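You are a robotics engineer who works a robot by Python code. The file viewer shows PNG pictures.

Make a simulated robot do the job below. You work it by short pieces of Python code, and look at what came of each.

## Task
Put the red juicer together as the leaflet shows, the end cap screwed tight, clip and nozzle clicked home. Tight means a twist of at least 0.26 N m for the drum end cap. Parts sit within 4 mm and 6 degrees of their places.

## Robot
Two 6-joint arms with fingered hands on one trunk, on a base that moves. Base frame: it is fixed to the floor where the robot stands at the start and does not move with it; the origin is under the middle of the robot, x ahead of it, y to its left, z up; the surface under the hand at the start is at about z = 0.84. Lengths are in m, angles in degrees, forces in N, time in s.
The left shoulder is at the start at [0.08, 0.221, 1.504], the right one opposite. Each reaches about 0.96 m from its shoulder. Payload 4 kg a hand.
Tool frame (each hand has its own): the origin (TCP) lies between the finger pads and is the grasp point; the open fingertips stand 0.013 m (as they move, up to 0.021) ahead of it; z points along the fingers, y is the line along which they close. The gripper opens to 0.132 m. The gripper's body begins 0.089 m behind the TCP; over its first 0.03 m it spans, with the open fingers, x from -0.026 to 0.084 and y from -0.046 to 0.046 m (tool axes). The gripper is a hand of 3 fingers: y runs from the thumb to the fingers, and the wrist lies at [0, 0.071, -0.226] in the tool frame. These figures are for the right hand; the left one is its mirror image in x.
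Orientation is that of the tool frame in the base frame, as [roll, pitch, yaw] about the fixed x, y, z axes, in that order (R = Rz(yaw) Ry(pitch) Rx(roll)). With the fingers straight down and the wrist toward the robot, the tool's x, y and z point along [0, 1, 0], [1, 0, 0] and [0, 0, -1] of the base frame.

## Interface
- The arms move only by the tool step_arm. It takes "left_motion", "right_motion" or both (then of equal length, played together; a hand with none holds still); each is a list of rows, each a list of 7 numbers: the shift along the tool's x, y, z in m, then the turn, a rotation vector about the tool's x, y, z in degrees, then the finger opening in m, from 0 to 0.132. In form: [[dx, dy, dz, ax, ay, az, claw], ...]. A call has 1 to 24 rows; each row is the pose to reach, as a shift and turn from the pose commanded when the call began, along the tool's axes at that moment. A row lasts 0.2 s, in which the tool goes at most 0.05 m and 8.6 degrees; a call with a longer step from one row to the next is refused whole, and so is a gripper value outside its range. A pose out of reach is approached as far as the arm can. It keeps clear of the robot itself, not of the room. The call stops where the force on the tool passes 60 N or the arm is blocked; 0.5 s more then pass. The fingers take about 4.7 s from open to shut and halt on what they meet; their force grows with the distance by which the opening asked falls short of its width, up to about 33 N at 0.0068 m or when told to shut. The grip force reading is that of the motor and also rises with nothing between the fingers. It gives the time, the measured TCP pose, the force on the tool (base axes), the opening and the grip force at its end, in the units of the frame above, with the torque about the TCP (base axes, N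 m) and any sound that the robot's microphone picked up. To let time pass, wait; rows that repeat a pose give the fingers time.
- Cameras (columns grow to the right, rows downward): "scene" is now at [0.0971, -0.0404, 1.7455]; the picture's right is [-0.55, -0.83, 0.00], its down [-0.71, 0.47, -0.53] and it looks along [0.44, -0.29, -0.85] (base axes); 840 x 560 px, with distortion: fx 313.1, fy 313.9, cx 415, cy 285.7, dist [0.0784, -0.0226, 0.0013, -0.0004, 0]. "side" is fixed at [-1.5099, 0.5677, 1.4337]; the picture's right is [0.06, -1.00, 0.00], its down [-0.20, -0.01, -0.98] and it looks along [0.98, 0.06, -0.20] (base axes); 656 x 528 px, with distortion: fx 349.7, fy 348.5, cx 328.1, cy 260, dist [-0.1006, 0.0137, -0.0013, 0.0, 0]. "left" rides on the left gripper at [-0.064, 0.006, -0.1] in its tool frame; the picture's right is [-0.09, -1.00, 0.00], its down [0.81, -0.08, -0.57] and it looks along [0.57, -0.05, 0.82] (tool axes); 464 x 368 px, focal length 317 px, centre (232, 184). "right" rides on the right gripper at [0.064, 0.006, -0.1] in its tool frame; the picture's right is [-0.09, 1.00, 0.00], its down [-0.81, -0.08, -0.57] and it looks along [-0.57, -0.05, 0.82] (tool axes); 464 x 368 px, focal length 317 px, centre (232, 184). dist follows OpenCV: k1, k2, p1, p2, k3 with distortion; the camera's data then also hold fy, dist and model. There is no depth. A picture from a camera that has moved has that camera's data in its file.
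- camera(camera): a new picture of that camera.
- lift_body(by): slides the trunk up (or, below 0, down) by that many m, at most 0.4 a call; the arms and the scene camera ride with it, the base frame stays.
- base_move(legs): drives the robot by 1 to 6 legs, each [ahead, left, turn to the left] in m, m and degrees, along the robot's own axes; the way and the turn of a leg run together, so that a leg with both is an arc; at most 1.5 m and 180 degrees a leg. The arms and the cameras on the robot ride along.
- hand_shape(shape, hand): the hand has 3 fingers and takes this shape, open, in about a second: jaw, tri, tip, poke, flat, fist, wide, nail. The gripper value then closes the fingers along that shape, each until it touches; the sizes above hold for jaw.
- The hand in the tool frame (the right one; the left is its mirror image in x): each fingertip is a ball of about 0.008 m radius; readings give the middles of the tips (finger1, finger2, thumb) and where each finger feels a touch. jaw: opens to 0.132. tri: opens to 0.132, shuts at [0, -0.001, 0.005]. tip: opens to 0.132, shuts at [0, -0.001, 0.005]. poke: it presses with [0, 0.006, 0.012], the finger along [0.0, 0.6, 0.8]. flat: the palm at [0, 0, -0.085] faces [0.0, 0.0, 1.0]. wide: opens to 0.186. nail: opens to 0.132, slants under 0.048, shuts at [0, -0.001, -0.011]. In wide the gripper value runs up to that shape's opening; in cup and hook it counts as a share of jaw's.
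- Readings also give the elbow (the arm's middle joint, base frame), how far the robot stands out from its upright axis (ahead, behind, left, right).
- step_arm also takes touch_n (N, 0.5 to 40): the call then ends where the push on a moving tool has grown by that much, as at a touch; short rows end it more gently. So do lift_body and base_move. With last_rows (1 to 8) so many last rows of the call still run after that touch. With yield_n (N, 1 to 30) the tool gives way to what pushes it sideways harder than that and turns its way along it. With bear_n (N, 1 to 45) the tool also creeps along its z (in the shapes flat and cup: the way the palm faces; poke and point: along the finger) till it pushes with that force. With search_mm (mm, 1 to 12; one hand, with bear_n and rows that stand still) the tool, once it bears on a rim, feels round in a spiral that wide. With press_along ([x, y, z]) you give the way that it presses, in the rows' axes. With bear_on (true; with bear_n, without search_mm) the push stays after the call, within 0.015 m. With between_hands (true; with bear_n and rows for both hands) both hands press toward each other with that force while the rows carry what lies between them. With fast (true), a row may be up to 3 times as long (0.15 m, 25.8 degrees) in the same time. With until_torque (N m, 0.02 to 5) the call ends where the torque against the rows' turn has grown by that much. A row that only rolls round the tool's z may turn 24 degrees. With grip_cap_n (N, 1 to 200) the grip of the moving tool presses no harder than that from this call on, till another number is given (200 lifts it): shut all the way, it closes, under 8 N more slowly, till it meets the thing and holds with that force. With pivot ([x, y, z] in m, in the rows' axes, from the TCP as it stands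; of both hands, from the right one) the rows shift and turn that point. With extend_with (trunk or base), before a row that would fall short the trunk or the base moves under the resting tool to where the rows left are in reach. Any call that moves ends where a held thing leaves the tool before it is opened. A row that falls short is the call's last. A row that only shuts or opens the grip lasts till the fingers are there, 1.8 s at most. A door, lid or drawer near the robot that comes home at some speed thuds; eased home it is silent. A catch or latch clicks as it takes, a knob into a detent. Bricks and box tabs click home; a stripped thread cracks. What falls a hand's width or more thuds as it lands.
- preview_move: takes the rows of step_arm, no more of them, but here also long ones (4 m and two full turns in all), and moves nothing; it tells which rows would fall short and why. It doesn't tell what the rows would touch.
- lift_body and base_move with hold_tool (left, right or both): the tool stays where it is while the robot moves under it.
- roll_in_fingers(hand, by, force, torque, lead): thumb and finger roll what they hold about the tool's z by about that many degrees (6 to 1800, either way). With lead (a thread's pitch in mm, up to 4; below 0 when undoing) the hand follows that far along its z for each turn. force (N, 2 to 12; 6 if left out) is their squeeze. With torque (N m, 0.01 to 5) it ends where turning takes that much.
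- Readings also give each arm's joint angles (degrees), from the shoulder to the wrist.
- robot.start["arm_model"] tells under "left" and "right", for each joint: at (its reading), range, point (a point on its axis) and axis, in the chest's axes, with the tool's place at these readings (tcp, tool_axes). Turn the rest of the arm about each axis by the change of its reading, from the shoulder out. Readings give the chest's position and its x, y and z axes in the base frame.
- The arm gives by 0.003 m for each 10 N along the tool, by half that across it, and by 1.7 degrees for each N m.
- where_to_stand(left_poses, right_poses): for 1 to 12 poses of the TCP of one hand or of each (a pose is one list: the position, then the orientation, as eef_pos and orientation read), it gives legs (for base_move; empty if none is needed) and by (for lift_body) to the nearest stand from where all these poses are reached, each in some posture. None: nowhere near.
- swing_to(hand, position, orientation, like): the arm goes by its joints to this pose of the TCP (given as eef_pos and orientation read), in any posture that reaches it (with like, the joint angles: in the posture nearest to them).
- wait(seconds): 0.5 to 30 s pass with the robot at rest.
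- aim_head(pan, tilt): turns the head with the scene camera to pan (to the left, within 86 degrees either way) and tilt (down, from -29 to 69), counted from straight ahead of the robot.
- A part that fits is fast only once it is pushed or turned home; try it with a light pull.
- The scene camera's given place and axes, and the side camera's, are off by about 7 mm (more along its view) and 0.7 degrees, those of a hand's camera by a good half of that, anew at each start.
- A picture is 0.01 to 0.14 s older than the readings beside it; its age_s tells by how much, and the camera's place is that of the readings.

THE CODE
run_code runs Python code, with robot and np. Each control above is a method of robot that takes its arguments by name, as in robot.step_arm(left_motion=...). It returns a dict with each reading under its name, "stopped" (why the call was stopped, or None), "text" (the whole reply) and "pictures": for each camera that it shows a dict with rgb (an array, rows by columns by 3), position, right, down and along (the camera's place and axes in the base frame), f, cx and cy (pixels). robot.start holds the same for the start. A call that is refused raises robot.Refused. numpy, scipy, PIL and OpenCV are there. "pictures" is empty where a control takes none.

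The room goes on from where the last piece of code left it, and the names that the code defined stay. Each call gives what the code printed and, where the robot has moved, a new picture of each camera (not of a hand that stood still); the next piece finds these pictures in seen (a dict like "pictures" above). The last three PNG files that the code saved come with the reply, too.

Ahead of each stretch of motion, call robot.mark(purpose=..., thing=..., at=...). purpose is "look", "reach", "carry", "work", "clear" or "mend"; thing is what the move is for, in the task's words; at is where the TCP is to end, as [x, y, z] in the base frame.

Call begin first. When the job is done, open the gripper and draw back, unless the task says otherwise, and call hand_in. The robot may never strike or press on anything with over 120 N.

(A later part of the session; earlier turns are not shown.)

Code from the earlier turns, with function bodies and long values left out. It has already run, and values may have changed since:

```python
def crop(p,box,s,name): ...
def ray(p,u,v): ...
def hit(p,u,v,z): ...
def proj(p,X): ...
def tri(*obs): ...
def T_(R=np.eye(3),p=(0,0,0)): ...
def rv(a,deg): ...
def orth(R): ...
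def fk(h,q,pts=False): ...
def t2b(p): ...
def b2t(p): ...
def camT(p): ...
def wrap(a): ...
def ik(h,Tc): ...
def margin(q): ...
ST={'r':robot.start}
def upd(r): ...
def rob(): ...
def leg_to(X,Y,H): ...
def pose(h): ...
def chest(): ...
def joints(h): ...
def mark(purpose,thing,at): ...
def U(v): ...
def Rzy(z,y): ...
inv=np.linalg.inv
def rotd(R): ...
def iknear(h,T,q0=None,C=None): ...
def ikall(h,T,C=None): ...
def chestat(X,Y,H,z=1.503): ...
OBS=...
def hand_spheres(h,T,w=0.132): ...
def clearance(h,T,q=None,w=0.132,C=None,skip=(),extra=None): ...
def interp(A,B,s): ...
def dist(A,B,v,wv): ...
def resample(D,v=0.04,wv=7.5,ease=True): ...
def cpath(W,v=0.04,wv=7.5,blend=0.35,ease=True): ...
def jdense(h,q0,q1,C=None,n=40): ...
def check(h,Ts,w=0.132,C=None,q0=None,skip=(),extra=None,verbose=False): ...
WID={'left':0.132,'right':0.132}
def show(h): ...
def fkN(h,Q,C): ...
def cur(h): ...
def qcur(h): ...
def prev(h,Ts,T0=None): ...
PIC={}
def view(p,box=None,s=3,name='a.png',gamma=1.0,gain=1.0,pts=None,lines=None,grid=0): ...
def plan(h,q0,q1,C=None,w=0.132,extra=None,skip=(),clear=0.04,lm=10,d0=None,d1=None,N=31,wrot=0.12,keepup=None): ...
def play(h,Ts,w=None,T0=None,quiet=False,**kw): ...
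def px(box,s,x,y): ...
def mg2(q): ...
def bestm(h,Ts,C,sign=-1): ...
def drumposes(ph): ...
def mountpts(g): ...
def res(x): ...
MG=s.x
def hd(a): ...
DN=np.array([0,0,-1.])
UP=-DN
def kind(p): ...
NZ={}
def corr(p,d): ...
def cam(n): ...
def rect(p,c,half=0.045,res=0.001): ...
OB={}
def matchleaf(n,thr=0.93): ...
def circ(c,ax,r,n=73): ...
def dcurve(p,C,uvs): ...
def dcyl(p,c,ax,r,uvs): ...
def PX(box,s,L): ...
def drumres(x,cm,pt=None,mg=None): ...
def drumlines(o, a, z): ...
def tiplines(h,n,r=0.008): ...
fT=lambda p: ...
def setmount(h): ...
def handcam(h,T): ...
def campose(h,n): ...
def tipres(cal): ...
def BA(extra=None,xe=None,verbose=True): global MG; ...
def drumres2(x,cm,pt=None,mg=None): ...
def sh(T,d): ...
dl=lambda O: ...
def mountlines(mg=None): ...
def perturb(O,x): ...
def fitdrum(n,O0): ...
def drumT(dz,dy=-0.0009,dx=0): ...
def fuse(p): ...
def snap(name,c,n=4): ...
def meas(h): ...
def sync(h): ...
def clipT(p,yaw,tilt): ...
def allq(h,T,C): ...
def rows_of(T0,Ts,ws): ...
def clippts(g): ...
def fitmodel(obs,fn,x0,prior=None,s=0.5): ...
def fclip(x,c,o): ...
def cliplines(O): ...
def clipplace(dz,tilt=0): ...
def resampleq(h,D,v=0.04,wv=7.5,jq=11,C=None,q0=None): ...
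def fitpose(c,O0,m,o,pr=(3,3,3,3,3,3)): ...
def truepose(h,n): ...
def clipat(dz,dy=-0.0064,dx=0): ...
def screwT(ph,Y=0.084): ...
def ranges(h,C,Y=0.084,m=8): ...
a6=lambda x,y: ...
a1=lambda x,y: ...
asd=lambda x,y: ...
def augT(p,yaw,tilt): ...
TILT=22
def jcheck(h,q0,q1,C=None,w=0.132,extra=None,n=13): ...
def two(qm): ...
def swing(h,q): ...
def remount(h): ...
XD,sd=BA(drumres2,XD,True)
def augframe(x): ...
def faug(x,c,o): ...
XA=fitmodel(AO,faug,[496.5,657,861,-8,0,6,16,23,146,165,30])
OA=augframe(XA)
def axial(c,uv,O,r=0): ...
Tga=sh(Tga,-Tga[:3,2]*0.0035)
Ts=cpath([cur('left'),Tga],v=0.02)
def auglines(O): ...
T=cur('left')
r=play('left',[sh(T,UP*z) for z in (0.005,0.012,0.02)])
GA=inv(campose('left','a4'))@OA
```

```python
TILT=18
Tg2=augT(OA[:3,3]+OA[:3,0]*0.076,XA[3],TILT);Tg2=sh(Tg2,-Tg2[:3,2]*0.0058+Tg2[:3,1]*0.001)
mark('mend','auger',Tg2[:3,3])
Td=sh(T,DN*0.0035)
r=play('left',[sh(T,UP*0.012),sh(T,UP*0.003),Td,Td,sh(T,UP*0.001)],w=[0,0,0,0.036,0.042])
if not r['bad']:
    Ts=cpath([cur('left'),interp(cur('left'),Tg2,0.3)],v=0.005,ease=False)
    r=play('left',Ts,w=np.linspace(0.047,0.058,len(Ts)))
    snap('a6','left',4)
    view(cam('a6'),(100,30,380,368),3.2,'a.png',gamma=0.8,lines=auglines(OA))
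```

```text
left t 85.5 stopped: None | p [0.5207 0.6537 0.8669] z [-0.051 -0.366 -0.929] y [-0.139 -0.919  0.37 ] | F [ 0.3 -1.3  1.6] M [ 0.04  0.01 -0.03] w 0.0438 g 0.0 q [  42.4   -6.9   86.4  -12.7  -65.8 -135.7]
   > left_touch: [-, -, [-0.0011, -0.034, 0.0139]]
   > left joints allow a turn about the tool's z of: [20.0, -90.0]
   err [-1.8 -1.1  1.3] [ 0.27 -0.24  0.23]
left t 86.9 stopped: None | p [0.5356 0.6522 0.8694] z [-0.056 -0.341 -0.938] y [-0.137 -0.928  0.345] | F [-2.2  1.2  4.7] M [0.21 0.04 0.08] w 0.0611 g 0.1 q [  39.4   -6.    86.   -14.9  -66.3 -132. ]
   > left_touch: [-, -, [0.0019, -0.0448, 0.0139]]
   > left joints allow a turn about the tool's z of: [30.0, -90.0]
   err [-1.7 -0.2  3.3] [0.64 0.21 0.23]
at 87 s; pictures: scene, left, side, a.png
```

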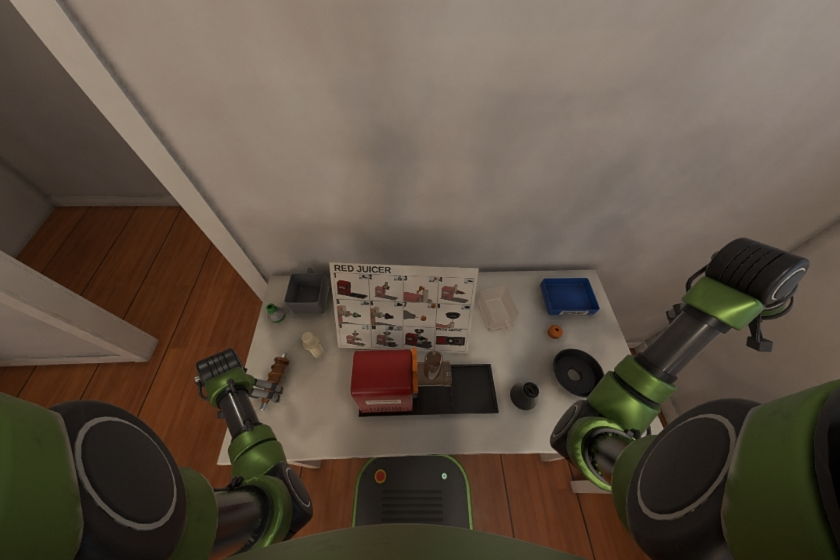

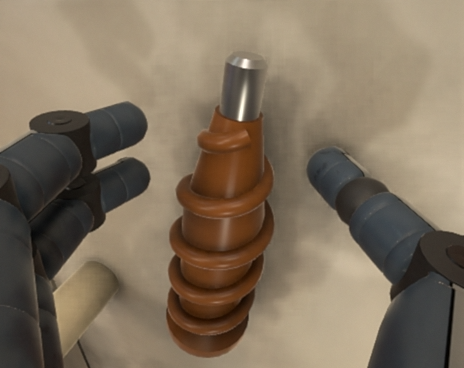

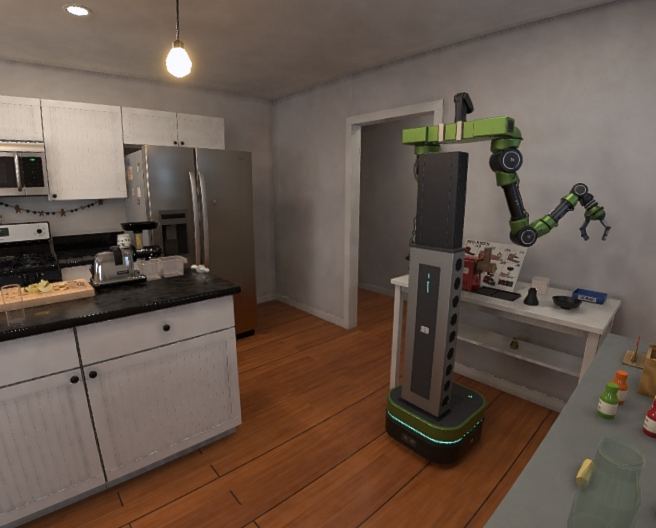

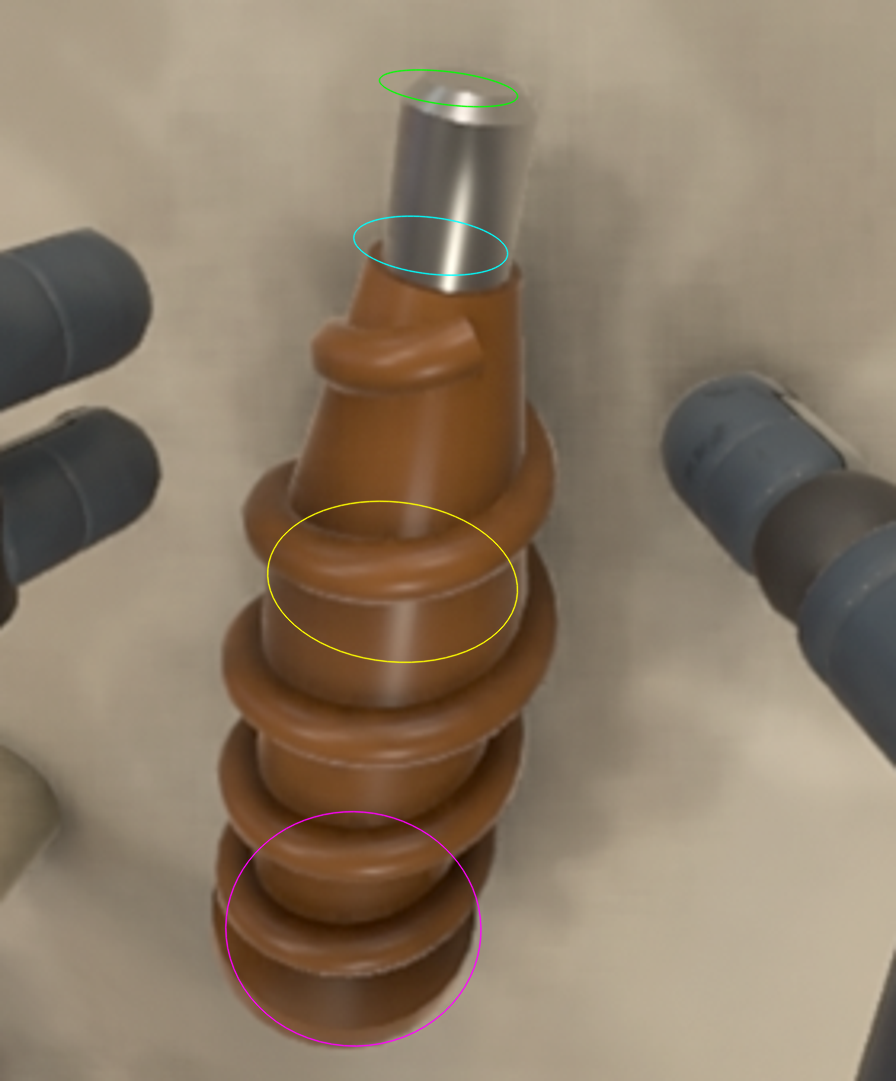

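```python
TILT=15
Tg2=augT(OA[:3,3]+OA[:3,0]*0.078,XA[3]-1.2,TILT);Tg2=sh(Tg2,-Tg2[:3,2]*0.0068)
T0=cur('left');Tm_=sh(interp(T0,Tg2,0.3),UP*0.003)
Ts=cpath([T0,Tm_,Tg2],v=0.011,wv=2,ease=False)
mark('mend','auger',Tg2[:3,3])
r=play('left',Ts)
snap('a7','left',4)
r=play('left',[Tg2,Tg2],w=[0.025,0.025]);print(r['left_fingertips'])
snap('a8','left',4)
view(cam('a7'),(100,0,380,330),3,'a.png',gamma=0.8,lines=auglines(OA));view(cam('a8'),(100,0,380,330),3,'b.png',gamma=0.8,lines=auglines(OA))
```

```text
left t 88.2 stopped: None | p [0.5759 0.6474 0.8708] z [-0.046 -0.251 -0.967] y [-0.166 -0.953  0.255] | F [ 0.7  0.3 -0.4] M [ 0.03 -0.04 -0.01] w 0.0582 g 0.0 q [  32.3   -4.    84.1  -20.9  -64.6 -124.3]
   > left joints allow a turn about the tool's z of: [30.0, -100.0]
   err [1.9 0.  2.6] [0.21 0.06 0.03]
left t 89.4 stopped: None | p [0.5751 0.6467 0.8699] z [-0.044 -0.253 -0.966] y [-0.166 -0.952  0.257] | F [-0.8  0.2 -0.1] M [ 0.01 -0.01 -0.01] w 0.0413 g 33.2 q [  32.3   -4.1   84.2  -20.8  -64.6 -124.3]
   > left_mean force: [-0.15, 0.04, 0.15]
   > left_touch: [[-0.0106, 0.0246, 0.006], [0.0124, 0.0249, 0.0061], [-0.0001, -0.0221, 0.0048]]
   > right_mean force: [0.09, -0.26, -0.05]
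   > left joints allow a turn about the tool's z of: [30.0, -100.0]
   err [ 1.1 -0.6  1.7] [ 0.1  -0.02  0.03]
[[-0.0117, 0.029, 0.0046], [0.012, 0.0285, 0.0051], [-0.0001, -0.0273, 0.0029]]
at 89 s; pictures: scene, left, side, a.png, b.png
```

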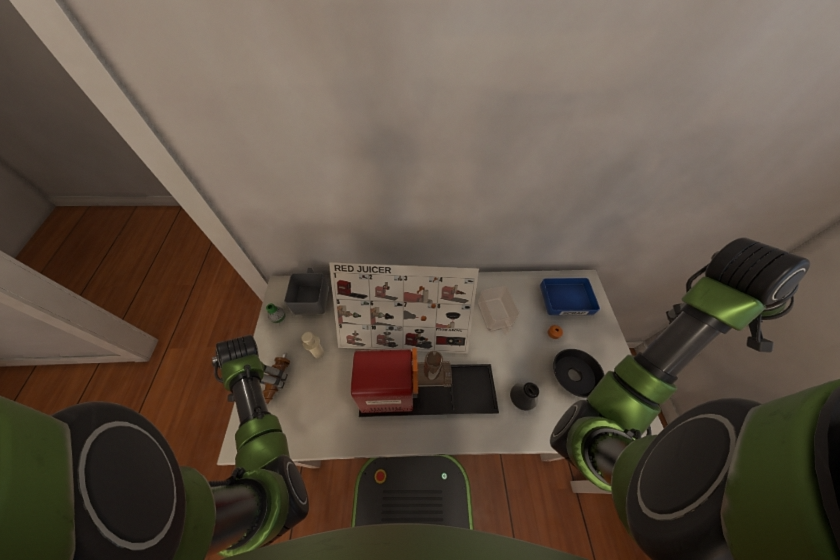

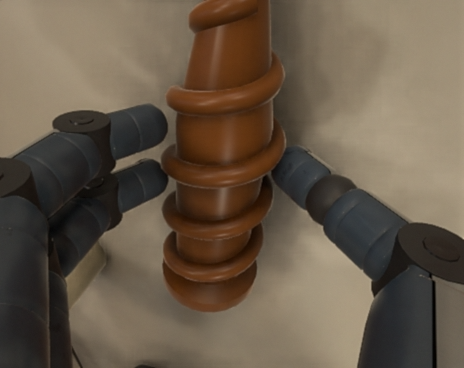

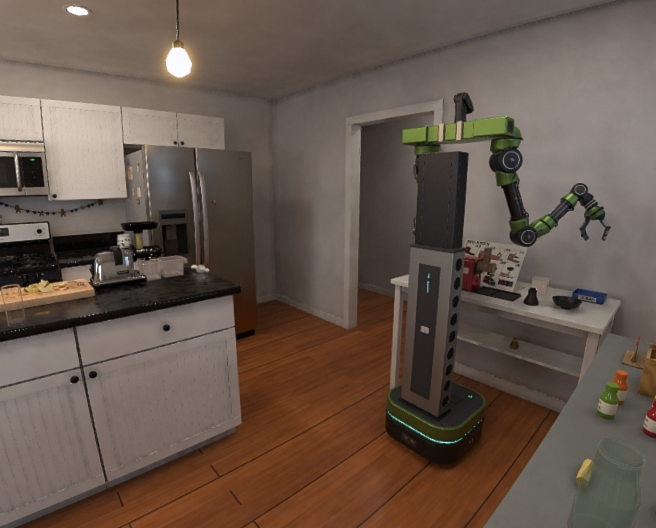

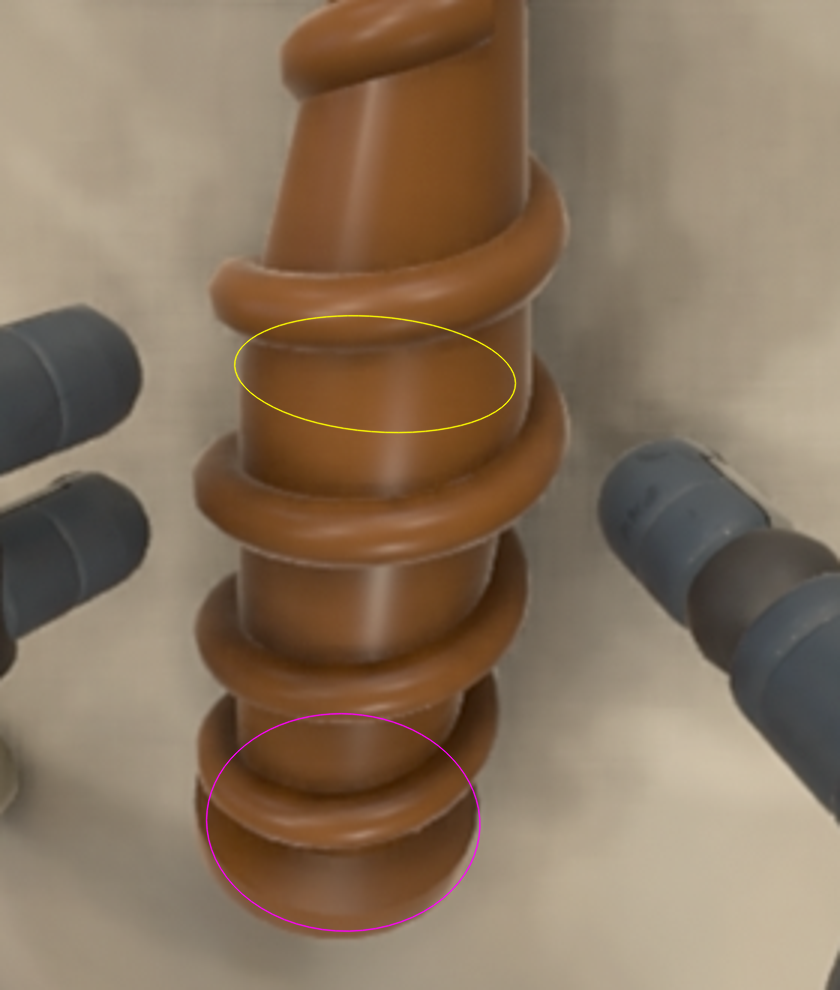

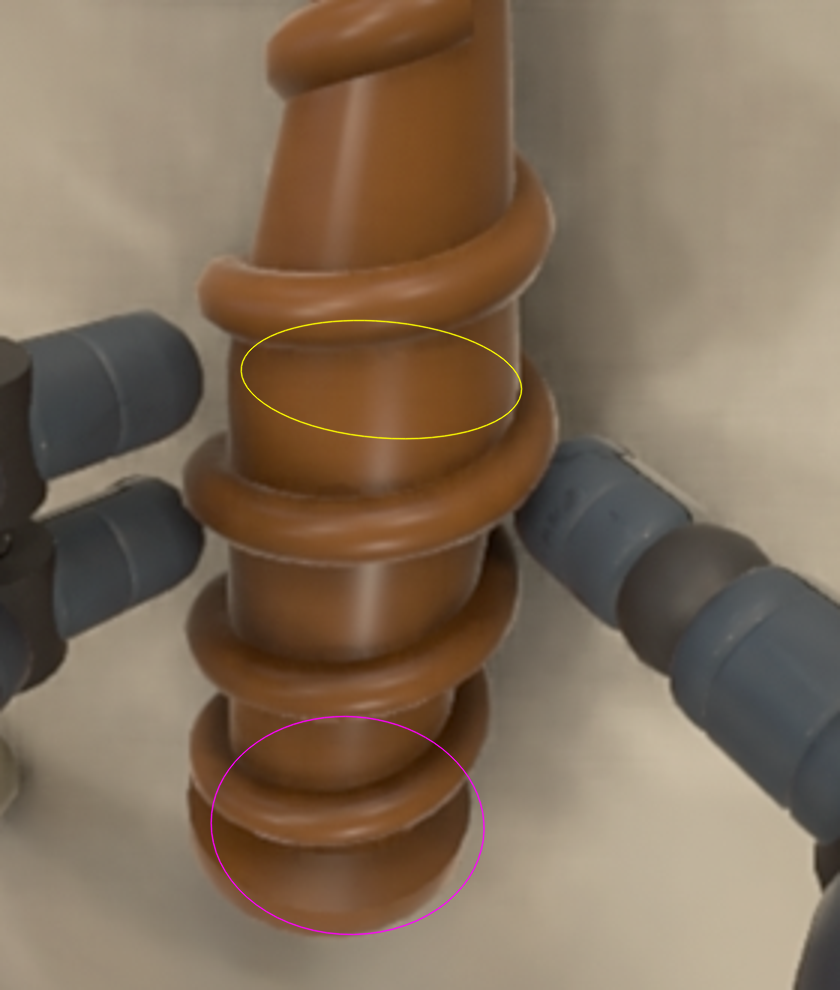

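```python
OBS.pop('auger');JY=MG[3];JX=hd(JY);JA=hd(JY+90)
AX=MG[:3]+UP*(-0.0005)
def axp(d): return AX-JA*d
EXA=[(s,0,0.008,r) for s,r in ((-.07,.009),(-.04,.017),(0,.025),(.03,.025),(.058,.027),(.085,.008))]
Tpi=augT(axp(0.098+0.012+0.09),JY+90,19);Tpi=sh(Tpi,-Tpi[:3,2]*0.008)
T0=sync('left');T1=sh(T0,UP*0.025);qs=ikall('left',Tpi);print(qs)
upv=T0[:3,:3].T@UP
D=plan('left',iknear('left',T1),[q for q in qs if q[4]<0][0],w=0.045,extra=EXA,clear=0.035,lm=8,d0=UP,d1=[0.7,0.7,0],keepup=(upv,8))
Ts=resampleq('left',[T0]+D,0.04,7);check('left',Ts,w=0.045,extra=EXA,verbose=True);prev('left',Ts)
print([int(np.degrees(np.arccos((T[:3,:3]@upv)[2].clip(-1,1)))) for T in Ts])
```

```text
[array([ -57.2926,   18.6515,   77.9862,   18.856 , -106.9269,   63.0621]), array([ -57.2926,   18.6515,   77.9862, -161.144 ,  106.9269, -116.9379])]
0 [0.5757 0.6466 0.8887] [  32.   -4.   88.  -21.  -67. -125.] (0.0141, 'table', 23)
1 [0.5773 0.6431 0.9147] [  31.   -5.   92.  -22.  -75. -120.] (0.0394, 'table', 23)
2 [0.579  0.6381 0.9379] [  30.   -5.   96.  -23.  -82. -115.] (0.0419, 'pusher', 23)
3 [0.5815 0.6315 0.9597] [  29.   -5.  100.  -24.  -88. -109.] (0.042, 'pusher', 23)
4 [0.5856 0.6224 0.9797] [  28.   -6.  104.  -24.  -93. -102.] (0.0362, 'pusher', 0)
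5 [0.5917 0.6101 0.9976] [ 26.  -6. 108. -24. -98. -95.] (0.0325, 'pusher', 22)
6 [0.6    0.5939 1.0132] [  24.   -8.  112.  -23. -101.  -87.] (0.0293, 'pusher', 22)
7 [0.6103 0.5733 1.0268] [  20.   -9.  115.  -22. -103.  -78.] (0.0314, 'pusher', 21)
8 [0.6219 0.5483 1.0385] [  16.  -10.  118.  -20. -105.  -68.] (0.0381, 'pusher', 21)
9 [0.6336 0.5196 1.0488] [  12.  -11.  120.  -18. -106.  -57.] (0.047, 'pusher', 21)
10 [0.6444 0.488  1.058 ] [   6.  -12.  122.  -15. -107.  -45.] (0.0363, 'leaf2', 21)
11 [0.6535 0.4549 1.0662] [   1.  -13.  123.  -12. -107.  -34.] (0.018, 'motor', 19)
12 [0.6606 0.4211 1.0732] [  -5.  -13.  123.   -9. -107.  -21.] (0.0298, 'leaf2', 23)
13 [0.6659 0.387  1.079 ] [ -10.  -12.  123.   -5. -107.   -9.] (0.0274, 'motor', 5)
14 [0.6698 0.3526 1.0836] [ -15.  -11.  122.   -2. -107.    3.] (0.027, 'motor', 5)
15 [0.6729 0.3166 1.087 ] [ -21.   -8.  121.    2. -107.   14.] (0.0308, 'motor', 5)
16 [0.6752 0.278  1.089 ] [ -26.   -5.  118.    5. -107.   26.] (0.0316, 'leaf2', 23)
17 [0.6764 0.239  1.0893] [ -30.   -1.  115.    8. -107.   35.] (0.0298, 'leaf2', 23)
18 [0.6757 0.2001 1.0879] [ -34.    3.  110.   11. -107.   43.] (0.0282, 'leaf2', 23)
19 [0.6719 0.1614 1.0844] [ -37.    7.  105.   14. -107.   49.] (0.0274, 'leaf2', 23)
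20 [0.6635 0.1238 1.0784] [ -40.   11.  100.   16. -107.   53.] (0.0287, 'leaf2', 23)
21 [0.6496 0.0885 1.0696] [ -44.   14.   94.   18. -107.   56.] (0.0349, 'leaf2', 23)
22 [0.6296 0.0572 1.0579] [ -47.   18.   88.   19. -107.   58.] (0.0276, 'drum', 23)
23 [0.6041 0.0316 1.0435] [ -51.   20.   82.   21. -107.   59.] (0.0224, 'drum', 24)
24 [0.574  0.014  1.0262] [ -54.   22.   77.   21. -107.   60.] (0.0269, 'drum', 24)
25 [0.5431 0.0148 1.0055] [ -57.   21.   75.   21. -107.   61.] (0.0255, 'drum', 24)
26 [0.5423 0.0332 1.0014] [ -57.   19.   78.   19. -107.   63.] (0.0067, 'drum', 24)
rows 27 margin (7.8, 12) clear (0.0067, 'drum', 24, 26) max joint step 12.1 end [ -57.   19.   78.   19. -107.   63.]
every row is in reach
[0, 0, 1, 0, 0, 2, 5, 9, 13, 17, 20, 24, 26, 28, 29, 29, 29, 27, 25, 22, 19, 16, 13, 9, 5, 2, 4]
at 89 s; pictures: scene, side
```

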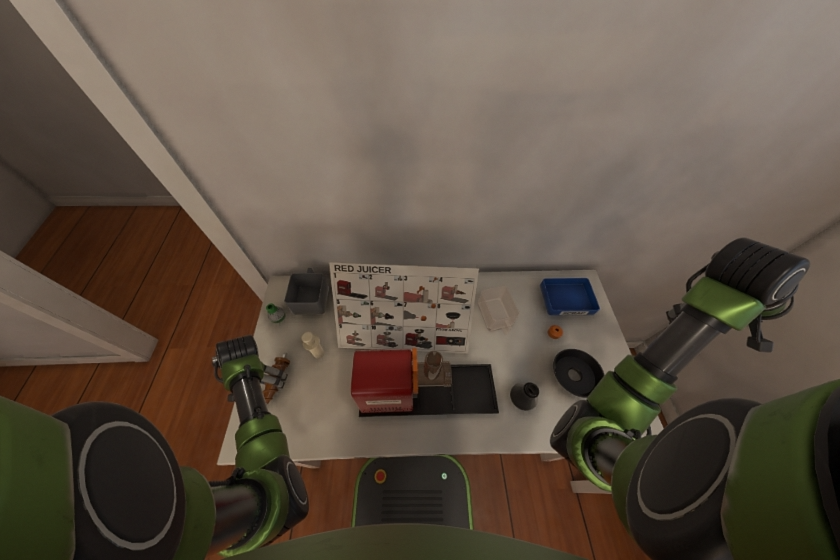

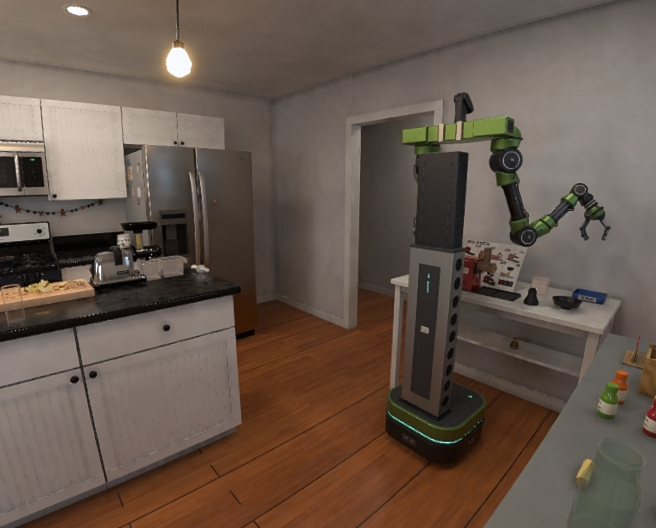

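```python
W=[T0,augT([0.57,0.647,0.915],-7,15),augT([0.425,0.52,0.92],55,17),augT([0.395,0.33,0.925],88,19),augT([0.40,0.12,0.955],90,19),augT([0.51,0.015,1.0],90.4,19),sh(Tpi,-JA*0.003)]
Ts=cpath(W,0.04,7,blend=0.45);check('left',Ts,w=0.045,extra=EXA,verbose=True);prev('left',Ts)
```

```text
0 [0.5727 0.6468 0.8885] [  32.   -5.   88.  -21.  -68. -124.] (0.0138, 'table', 23)
1 [0.5596 0.6372 0.9081] [  32.   -8.   94.  -22.  -73. -119.] (0.0335, 'table', 23)
2 [0.544  0.6239 0.9131] [  31.  -11.   98.  -23.  -77. -113.] (0.0386, 'table', 23)
3 [0.5282 0.6103 0.9155] [  31.  -14.  101.  -24.  -80. -106.] (0.0411, 'table', 23)
4 [0.5124 0.5965 0.9168] [ 30. -17. 104. -24. -82. -98.] (0.0424, 'table', 23)
5 [0.4965 0.5826 0.9175] [ 29. -19. 106. -24. -85. -91.] (0.0431, 'table', 23)
6 [0.4808 0.5682 0.9181] [ 28. -22. 108. -24. -88. -84.] (0.0437, 'table', 23)
7 [0.4658 0.5523 0.9187] [ 26. -26. 110. -23. -90. -75.] (0.0443, 'table', 23)
8 [0.4515 0.5342 0.9193] [ 23. -29. 112. -22. -93. -66.] (0.0449, 'table', 23)
9 [0.4383 0.5135 0.92  ] [ 19. -32. 114. -19. -95. -55.] (0.0455, 'table', 23)
10 [0.4266 0.4887 0.9207] [ 12. -34. 115. -15. -98. -42.] (0.0463, 'table', 23)
11 [0.4168 0.4592 0.9216] [   1.  -36.  116.   -9. -101.  -24.] (0.0471, 'table', 23)
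12 [0.4097 0.423  0.9226] [ -14.  -37.  117.   -1. -102.   -2.] (0.0375, 'motor', 4)
13 [0.4042 0.3846 0.924 ] [ -30.  -36.  116.    7. -101.   19.] (0.0334, 'motor', 3)
14 [0.4003 0.3461 0.9263] [ -42.  -33.  116.   13. -100.   37.] (0.0378, 'motor', 3)
15 [0.3979 0.3075 0.9297] [-51. -29. 114.  16. -99.  49.] (0.0408, 'motor', 3)
16 [0.397  0.269  0.9341] [-57. -24. 112.  18. -99.  58.] (0.0422, 'motor', 3)
17 [0.3974 0.2306 0.9392] [ -62.  -19.  109.   19. -100.   64.] (0.042, 'motor', 3)
18 [0.399  0.1923 0.9449] [ -65.  -14.  106.   20. -101.   68.] (0.0432, 'motor', 3)
19 [0.4052 0.1546 0.9517] [ -67.   -8.  102.   20. -101.   70.] (0.0485, 'motor', 23)
20 [0.4173 0.1188 0.96  ] [ -67.   -2.   98.   20. -102.   71.] (0.0473, 'drum', 3)
21 [0.4367 0.0868 0.9698] [ -66.    3.   93.   20. -104.   71.] (0.0399, 'drum', 3)
22 [0.4627 0.0602 0.9806] [ -64.    9.   88.   20. -105.   70.] (0.0184, 'drum', 23)
23 [0.4908 0.0358 0.9915] [ -62.   14.   83.   20. -105.   68.] (0.0114, 'drum', 24)
24 [0.5242 0.0214 1.001 ] [ -60.   19.   78.   19. -106.   65.] (0.0186, 'drum', 24)
25 [0.5419 0.0293 1.0022] [ -57.   19.   77.   19. -107.   63.] (0.0107, 'drum', 24)
rows 26 margin (8.3, 25) clear (0.0107, 'drum', 24, 25) max joint step 22.0 end [ -57.   19.   77.   19. -107.   63.]
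left hand would fall short: row 7, 8, 9, 10, 11, 12, 13, 14, 15, 16, 17, 18, 19, 20, 21, 22, 23, 24 (row 7: the arm would meet the robot's body; short by 0.004 m and 1.0 degrees; another posture of the arm reaches the last pose; with extend_with the robot looks for a place from which the rows are in reach)
at 89 s; pictures: scene, side
```

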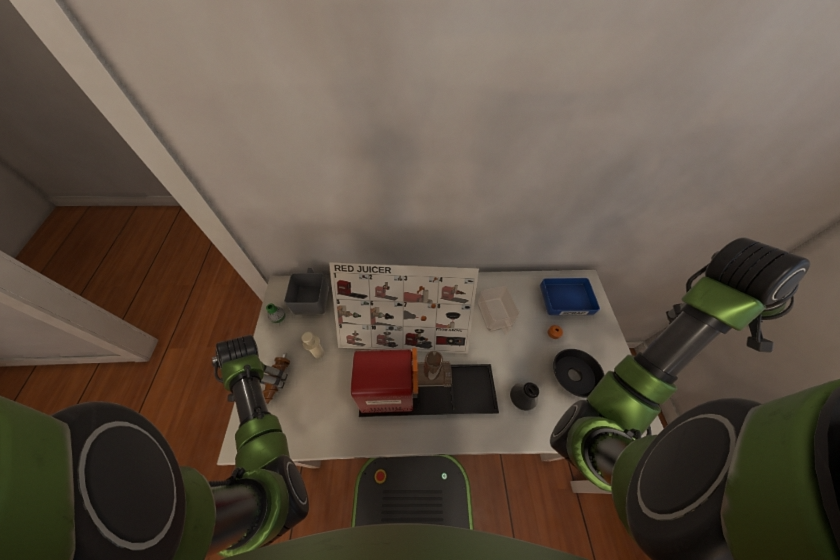

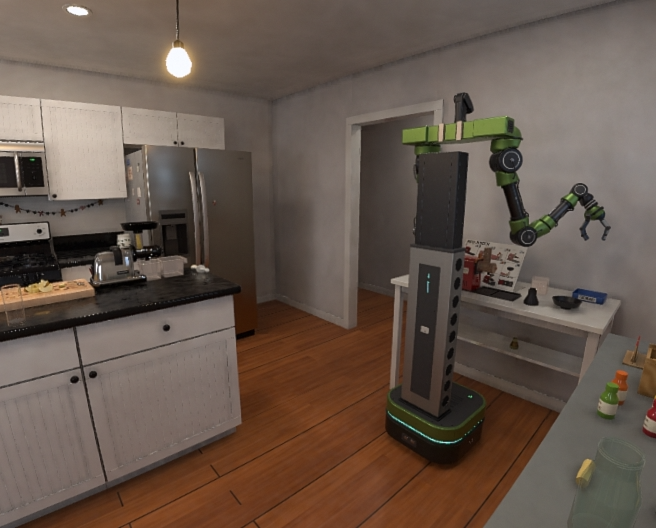

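```python
W=[T0,augT([0.57,0.645,0.915],-8,15),augT([0.505,0.50,0.92],18,15),augT([0.405,0.43,0.92],62,17),augT([0.395,0.28,0.93],86,19),augT([0.41,0.05,0.965],90,19),augT([0.525,-0.005,1.0],90.4,19),sh(Tpi,-JA*0.003)]
Ts=resampleq('left',[T0]+cpath(W,0.01,2,blend=0.45,ease=False),0.04,7,jq=10);check('left',Ts,w=0.045,extra=EXA,verbose=True);prev('left',Ts)
```

```text
0 [0.5727 0.646  0.8887] [  32.   -5.   88.  -21.  -68. -124.] (0.014, 'table', 23)
1 [0.5601 0.6223 0.9122] [  30.   -9.   96.  -22.  -74. -118.] (0.0242, 'pusher', 23)
2 [0.5439 0.5868 0.9169] [  25.  -13.  101.  -24.  -79. -108.] (0.0134, 'pusher', 24)
3 [0.5275 0.5512 0.9182] [ 19. -17. 104. -25. -84. -96.] (0.0202, 'pusher', 24)
4 [0.5109 0.5225 0.9191] [ 14. -21. 107. -25. -88. -85.] (0.0388, 'pusher', 24)
5 [0.4947 0.5007 0.9196] [ 10. -24. 109. -24. -92. -75.] (0.045, 'table', 23)
6 [0.4787 0.4838 0.9199] [  6. -26. 111. -22. -95. -65.] (0.0453, 'table', 23)
7 [0.463  0.4708 0.92  ] [  3. -29. 112. -20. -98. -55.] (0.0403, 'motor', 4)
8 [0.4475 0.4595 0.92  ] [  -0.  -31.  114.  -17. -100.  -45.] (0.035, 'motor', 4)
9 [0.4328 0.4463 0.9202] [  -5.  -33.  115.  -13. -101.  -34.] (0.0329, 'motor', 4)
10 [0.4197 0.429  0.9208] [ -11.  -35.  116.   -8. -103.  -20.] (0.0335, 'motor', 4)
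11 [0.4093 0.4065 0.9218] [ -21.  -36.  116.   -2. -103.   -4.] (0.0312, 'motor', 3)
12 [0.4029 0.3815 0.9233] [ -31.  -35.  116.    4. -103.   12.] (0.0334, 'motor', 3)
13 [0.3998 0.3512 0.9253] [ -40.  -33.  115.   10. -102.   27.] (0.037, 'motor', 3)
14 [0.398  0.3132 0.9283] [ -50.  -29.  114.   14. -101.   42.] (0.0395, 'motor', 3)
15 [0.3978 0.2742 0.9325] [ -56.  -25.  112.   17. -101.   53.] (0.0404, 'motor', 3)
16 [0.3988 0.2353 0.9374] [ -61.  -19.  109.   18. -101.   60.] (0.04, 'motor', 3)
17 [0.4006 0.1964 0.9428] [ -64.  -14.  106.   19. -101.   65.] (0.0404, 'motor', 3)
18 [0.403  0.1577 0.9486] [ -67.   -9.  102.   20. -101.   69.] (0.0488, 'motor', 23)
19 [0.4073 0.1192 0.9549] [ -68.   -3.   97.   20. -102.   71.] (0.0571, 'drum', 3)
20 [0.4166 0.0818 0.9622] [ -69.    3.   92.   20. -102.   73.] (0.0592, 'drum', 3)
21 [0.4344 0.0482 0.9711] [ -68.    9.   86.   20. -102.   73.] (0.0488, 'drum', 23)
22 [0.4635 0.0244 0.9813] [ -66.   14.   81.   20. -103.   71.] (0.0378, 'cap', 19)
23 [0.4982 0.0093 0.9917] [ -63.   19.   76.   20. -103.   68.] (0.0314, 'drum', 24)
24 [0.5332 0.0117 1.0011] [ -59.   21.   74.   19. -105.   65.] (0.0283, 'drum', 24)
25 [0.5419 0.0293 1.0022] [ -57.   19.   77.   19. -107.   63.] (0.0107, 'drum', 24)
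rows 26 margin (8.3, 25) clear (0.0107, 'drum', 24, 25) max joint step 16.2 end [ -57.   19.   77.   19. -107.   63.]
every row is in reach
at 89 s; pictures: scene, side
```

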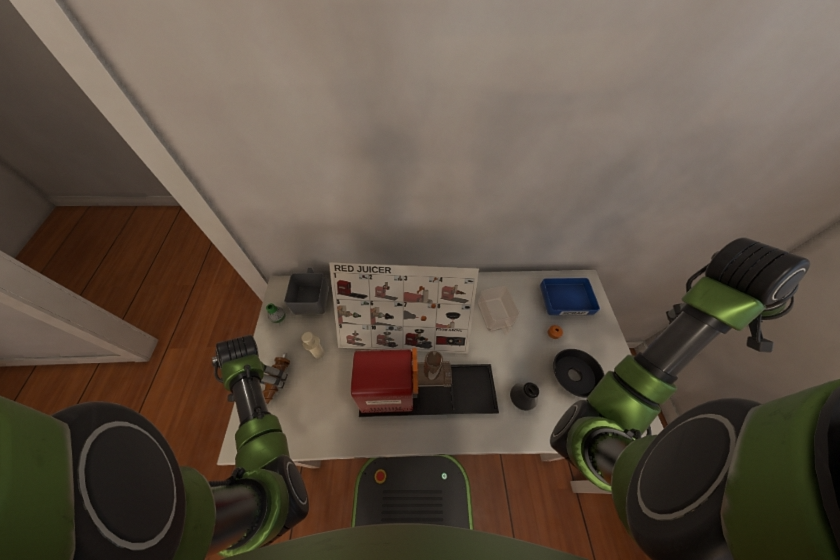

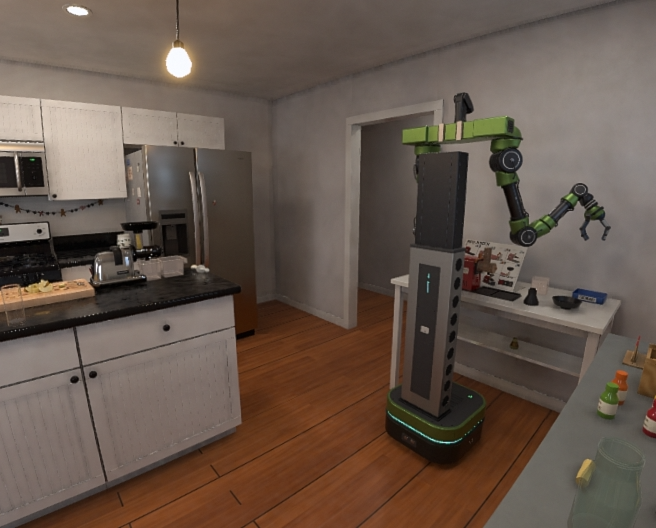

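```python
W[1]=augT([0.545,0.648,0.915],-8,15);W[2]=augT([0.50,0.50,0.92],18,15)
W.insert(1,sh(T0,UP*0.015))
Ts=resampleq('left',[T0]+cpath(W,0.01,2,blend=0.45,ease=False),0.042,7.2,jq=10);check('left',Ts[2:-1],w=0.045,extra=EXA);prev('left',Ts)
mark('carry','auger',Tpi[:3,3])
r=play('left',Ts[:2]);snap('a9','left',3)
dif=np.abs(PIC['a9']['rgb'][:310,185:250].astype(float)-PIC['a8']['rgb'][:310,185:250]).mean();print(dif)
view(cam('a9'),(100,0,380,330),3,'a.png',gamma=0.8)
```

```text
rows 22 margin (10.0, 21) clear (0.0274, 'pusher', 24, 0) max joint step 18.0 end [ -59.   21.   74.   19. -105.   65.]
every row is in reach
left t 91.0 stopped: None | p [0.5437 0.6275 0.91  ] z [-0.024 -0.259 -0.965] y [-0.089 -0.961  0.261] | F [-0.2 -0.2 -2.1] M [0.01 0.03 0.03] w 0.0413 g 32.9 q [  32.6  -10.8   97.7  -20.7  -72.5 -122.7]
   > left_touch: [[-0.0109, 0.0241, 0.006], [0.012, 0.0247, 0.0061], [0.0001, -0.0217, 0.0037]]
   > left joints allow a turn about the tool's z of: [40.0, -70.0]
   err [ 0.  -4.  -1.8] [-0.11  0.01  0.06]
5.529363110008271
at 91 s; pictures: scene, left, side, a.png
```

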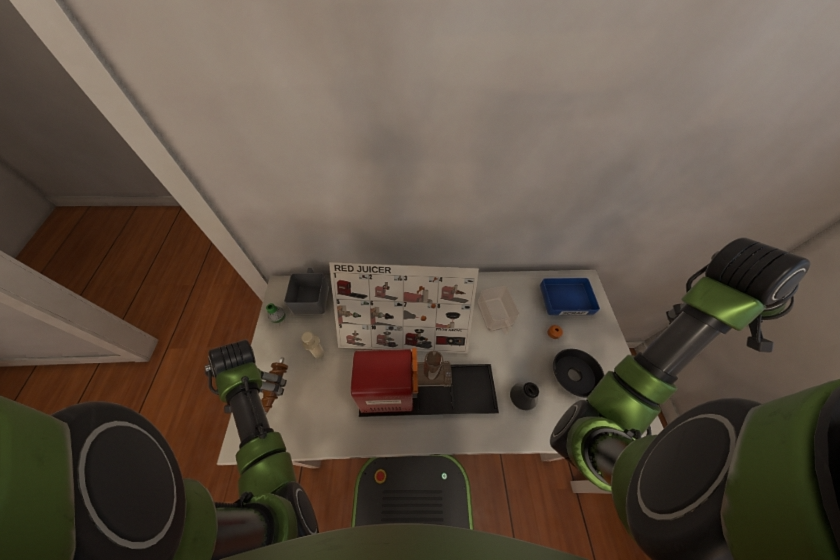

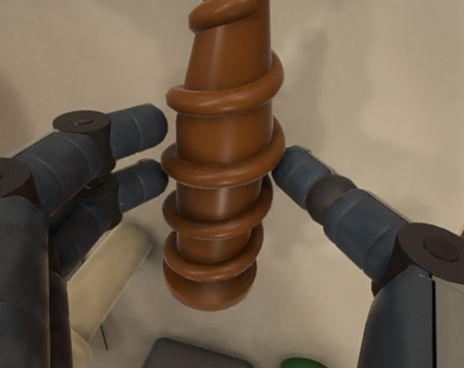

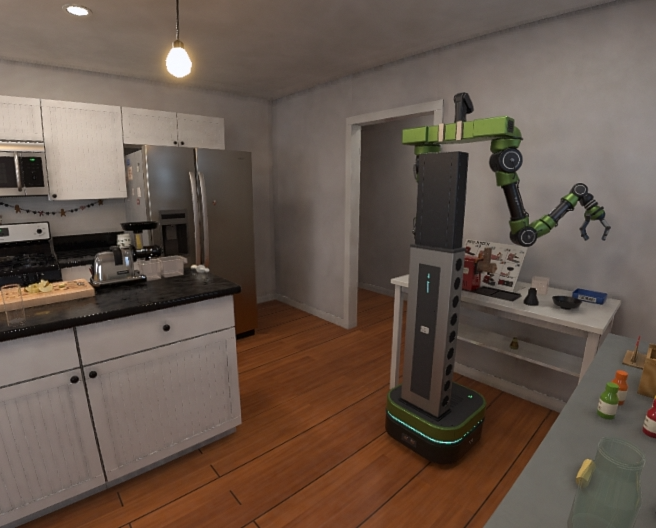

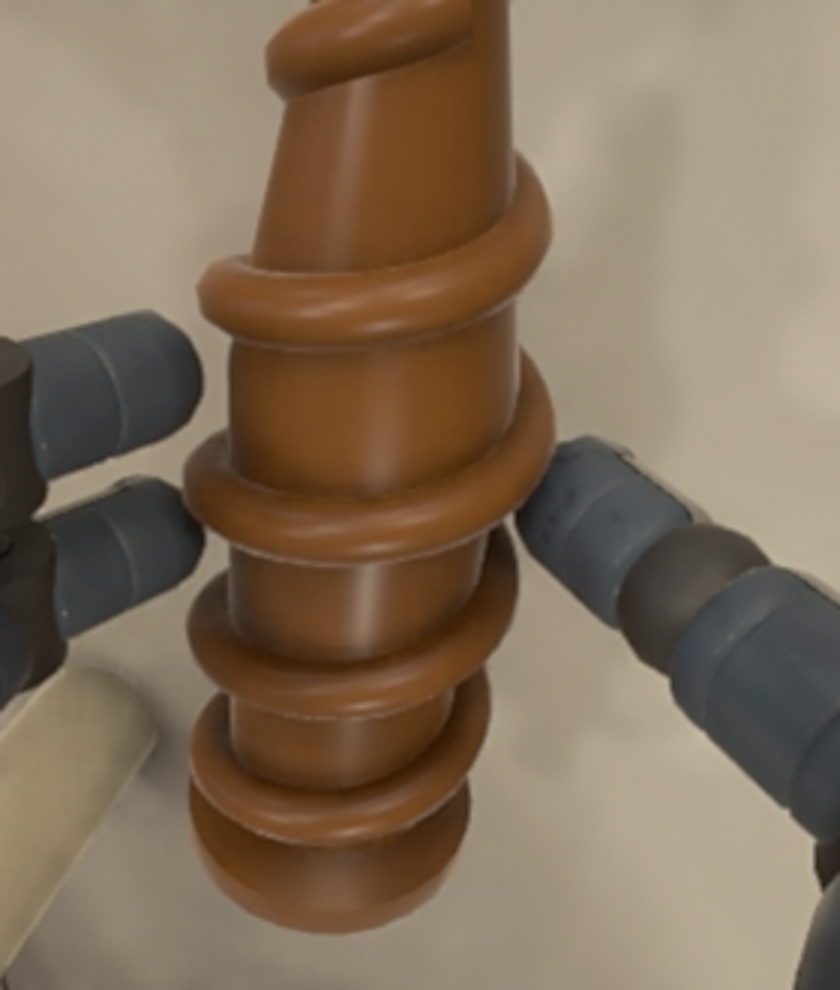

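```python
def armspheres(h,q=None,C=None):
    C=chest() if C is None else C;q=joints(h) if q is None else q
    T,ps,_=fk(h,q,True);ps=ps@C[:3,:3].T+C[:3,3];c,r=hand_spheres(h,C@T,WID[h])
    return np.vstack([c,np.linspace(ps[1],ps[2],7),np.linspace(ps[2],ps[4],8)]),np.r_[r,np.linspace(.07,.06,7),np.linspace(.06,.045,8)]
def armgap(h,Ts):
    o='left' if h=='right' else 'right';c2,r2=armspheres(o);q=joints(h);out=[]
    for T in Ts:
        q=iknear(h,T,q);c,r=armspheres(h,q);out.append(round(float((np.linalg.norm(c[:,None]-c2,axis=2)-r[:,None]-r2).min()),3))
    return out
print(b2t(ST['r']['right_elbow']),armgap('left',Ts[2:]))
```

```text
[ 0.3556 -0.0645  1.2211] [0.302, 0.302, 0.302, 0.302, 0.302, 0.302, 0.302, 0.302, 0.302, 0.302, 0.302, 0.302, 0.263, 0.221, 0.18, 0.139, 0.099, 0.061, 0.033, 0.027, 0.045, 0.072, 0.091]
at 91 s; pictures: none, as the robot has not moved
```

```python
sync('left');mark('carry','auger',Tpi[:3,3])
r=play('left',Ts[2:]);snap('a10','left',5)
def drumat(): return drumlines(AX-JA*0.0008,UP,-JA)[1:3]+[circ(axp(0.0985),JA,0.0277)]
view(cam('a10'),None,3,'a.png',gamma=0.8,lines=drumat())
```

```text
left t 96.2 stopped: None | p [0.5391 0.0349 1.0026] z [ 0.329  0.001 -0.944] y [0.944 0.002 0.329] | F [ 0.4 -0.  -1.8] M [-0.02 -0.02 -0.01] w 0.0413 g 32.7 q [ -57.8   17.6   79.8   18.7 -107.3   63.5]
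   > left_touch: [[-0.0111, 0.0234, 0.0063], [0.0116, 0.0242, 0.0067], [-0.0002, -0.0221, 0.0045]]
   > left joints allow a turn about the tool's z of: [10.0, -110.0]
   err [-2.7  5.5  0.4] [ 0.  -0.2 -0.3]
at 96 s; pictures: scene, left, side, a.png
```

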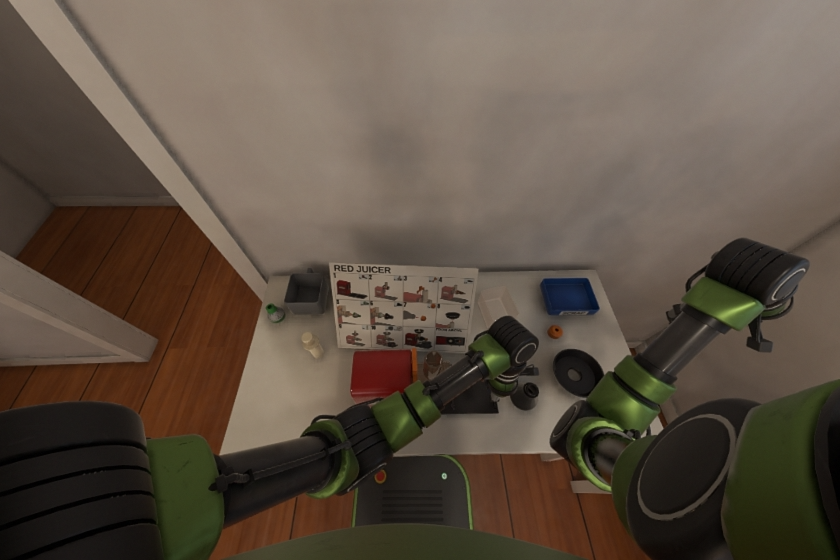

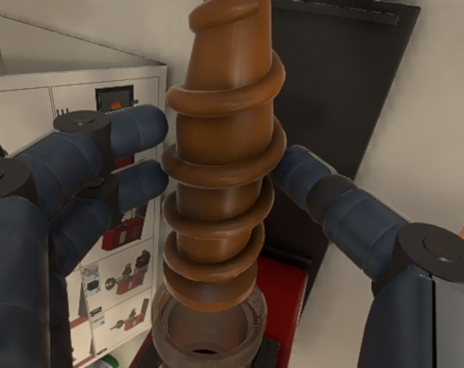

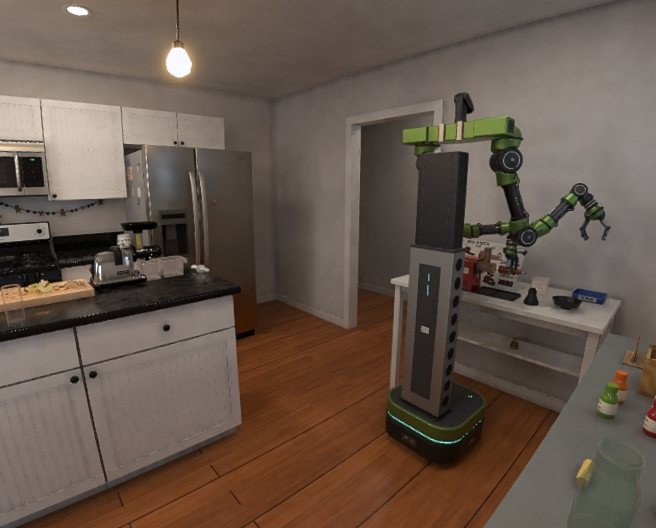

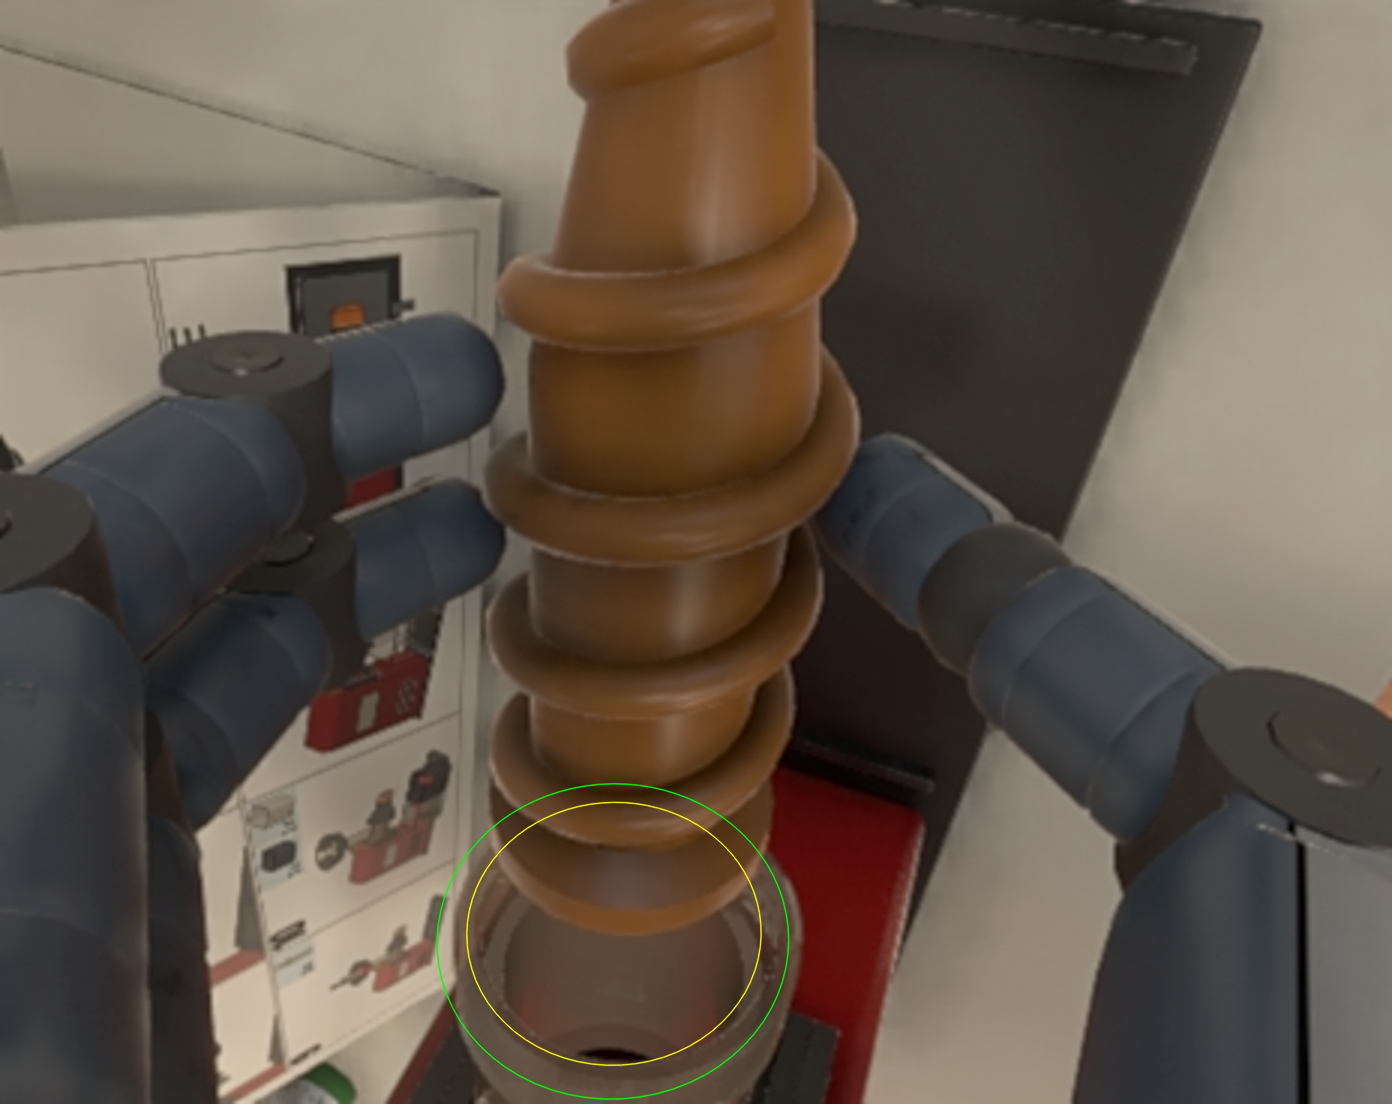

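```python
print(matchleaf('a10',0.88))
OB['leafBR']={'a10':px((0,0),3,477,229),'leaf':px((0,0),3.3,1137,968),'d8':px((0,0),2.5,293,575)}
OB['leafG']={'a10':px((0,0),3,461,712),'leaf':px((0,0),3.3,640,746),'d8':px((0,0),2.5,194,97)}
XD,sd=BA(drumres2,XD,False);print(NZ['a10'],NZ['a1'],NZ['a2'])
view(cam('a10'),(130,250,310,368),8,'a.png',gamma=0.6,gain=1.2,lines=drumat())
view(cam('a10'),(130,250,310,368),8,'b.png',gamma=0.6,gain=1.2)
```

```text
[('L02', -3.0, 1.8), ('L12', -2.3, 2.0)]
scene [ 2.75  2.23  0.33  0.24  0.36 -0.14] +- [2.08 2.   1.39 0.12 0.13 0.08]
right [ 1.91  1.69  5.31 -0.03 -0.15  0.45] +- [0.26 0.25 0.42 0.05 0.05 0.07]
left [ 3.69  1.75  1.25  0.05  0.09 -0.23] +- [0.47 0.44 0.73 0.13 0.16 0.15]
mount [ 0.5429  0.2323  0.9952  0.3321  0.0406  0.0474  0.034   0.0111  0.0082  0.0394 -0.0406 -0.048 ] +- [0.0003 0.0004 0.0005 0.1158]
[-0.6365 -0.0248  0.0138  0.0294 -0.0591 -0.0281] [ 0.2295  0.085   0.0325 -0.0169  0.0376 -0.0036] [ 0.0766  0.1428  0.0694 -0.0125  0.0054  0.0027]
at 96 s; pictures: a.png, b.png
```

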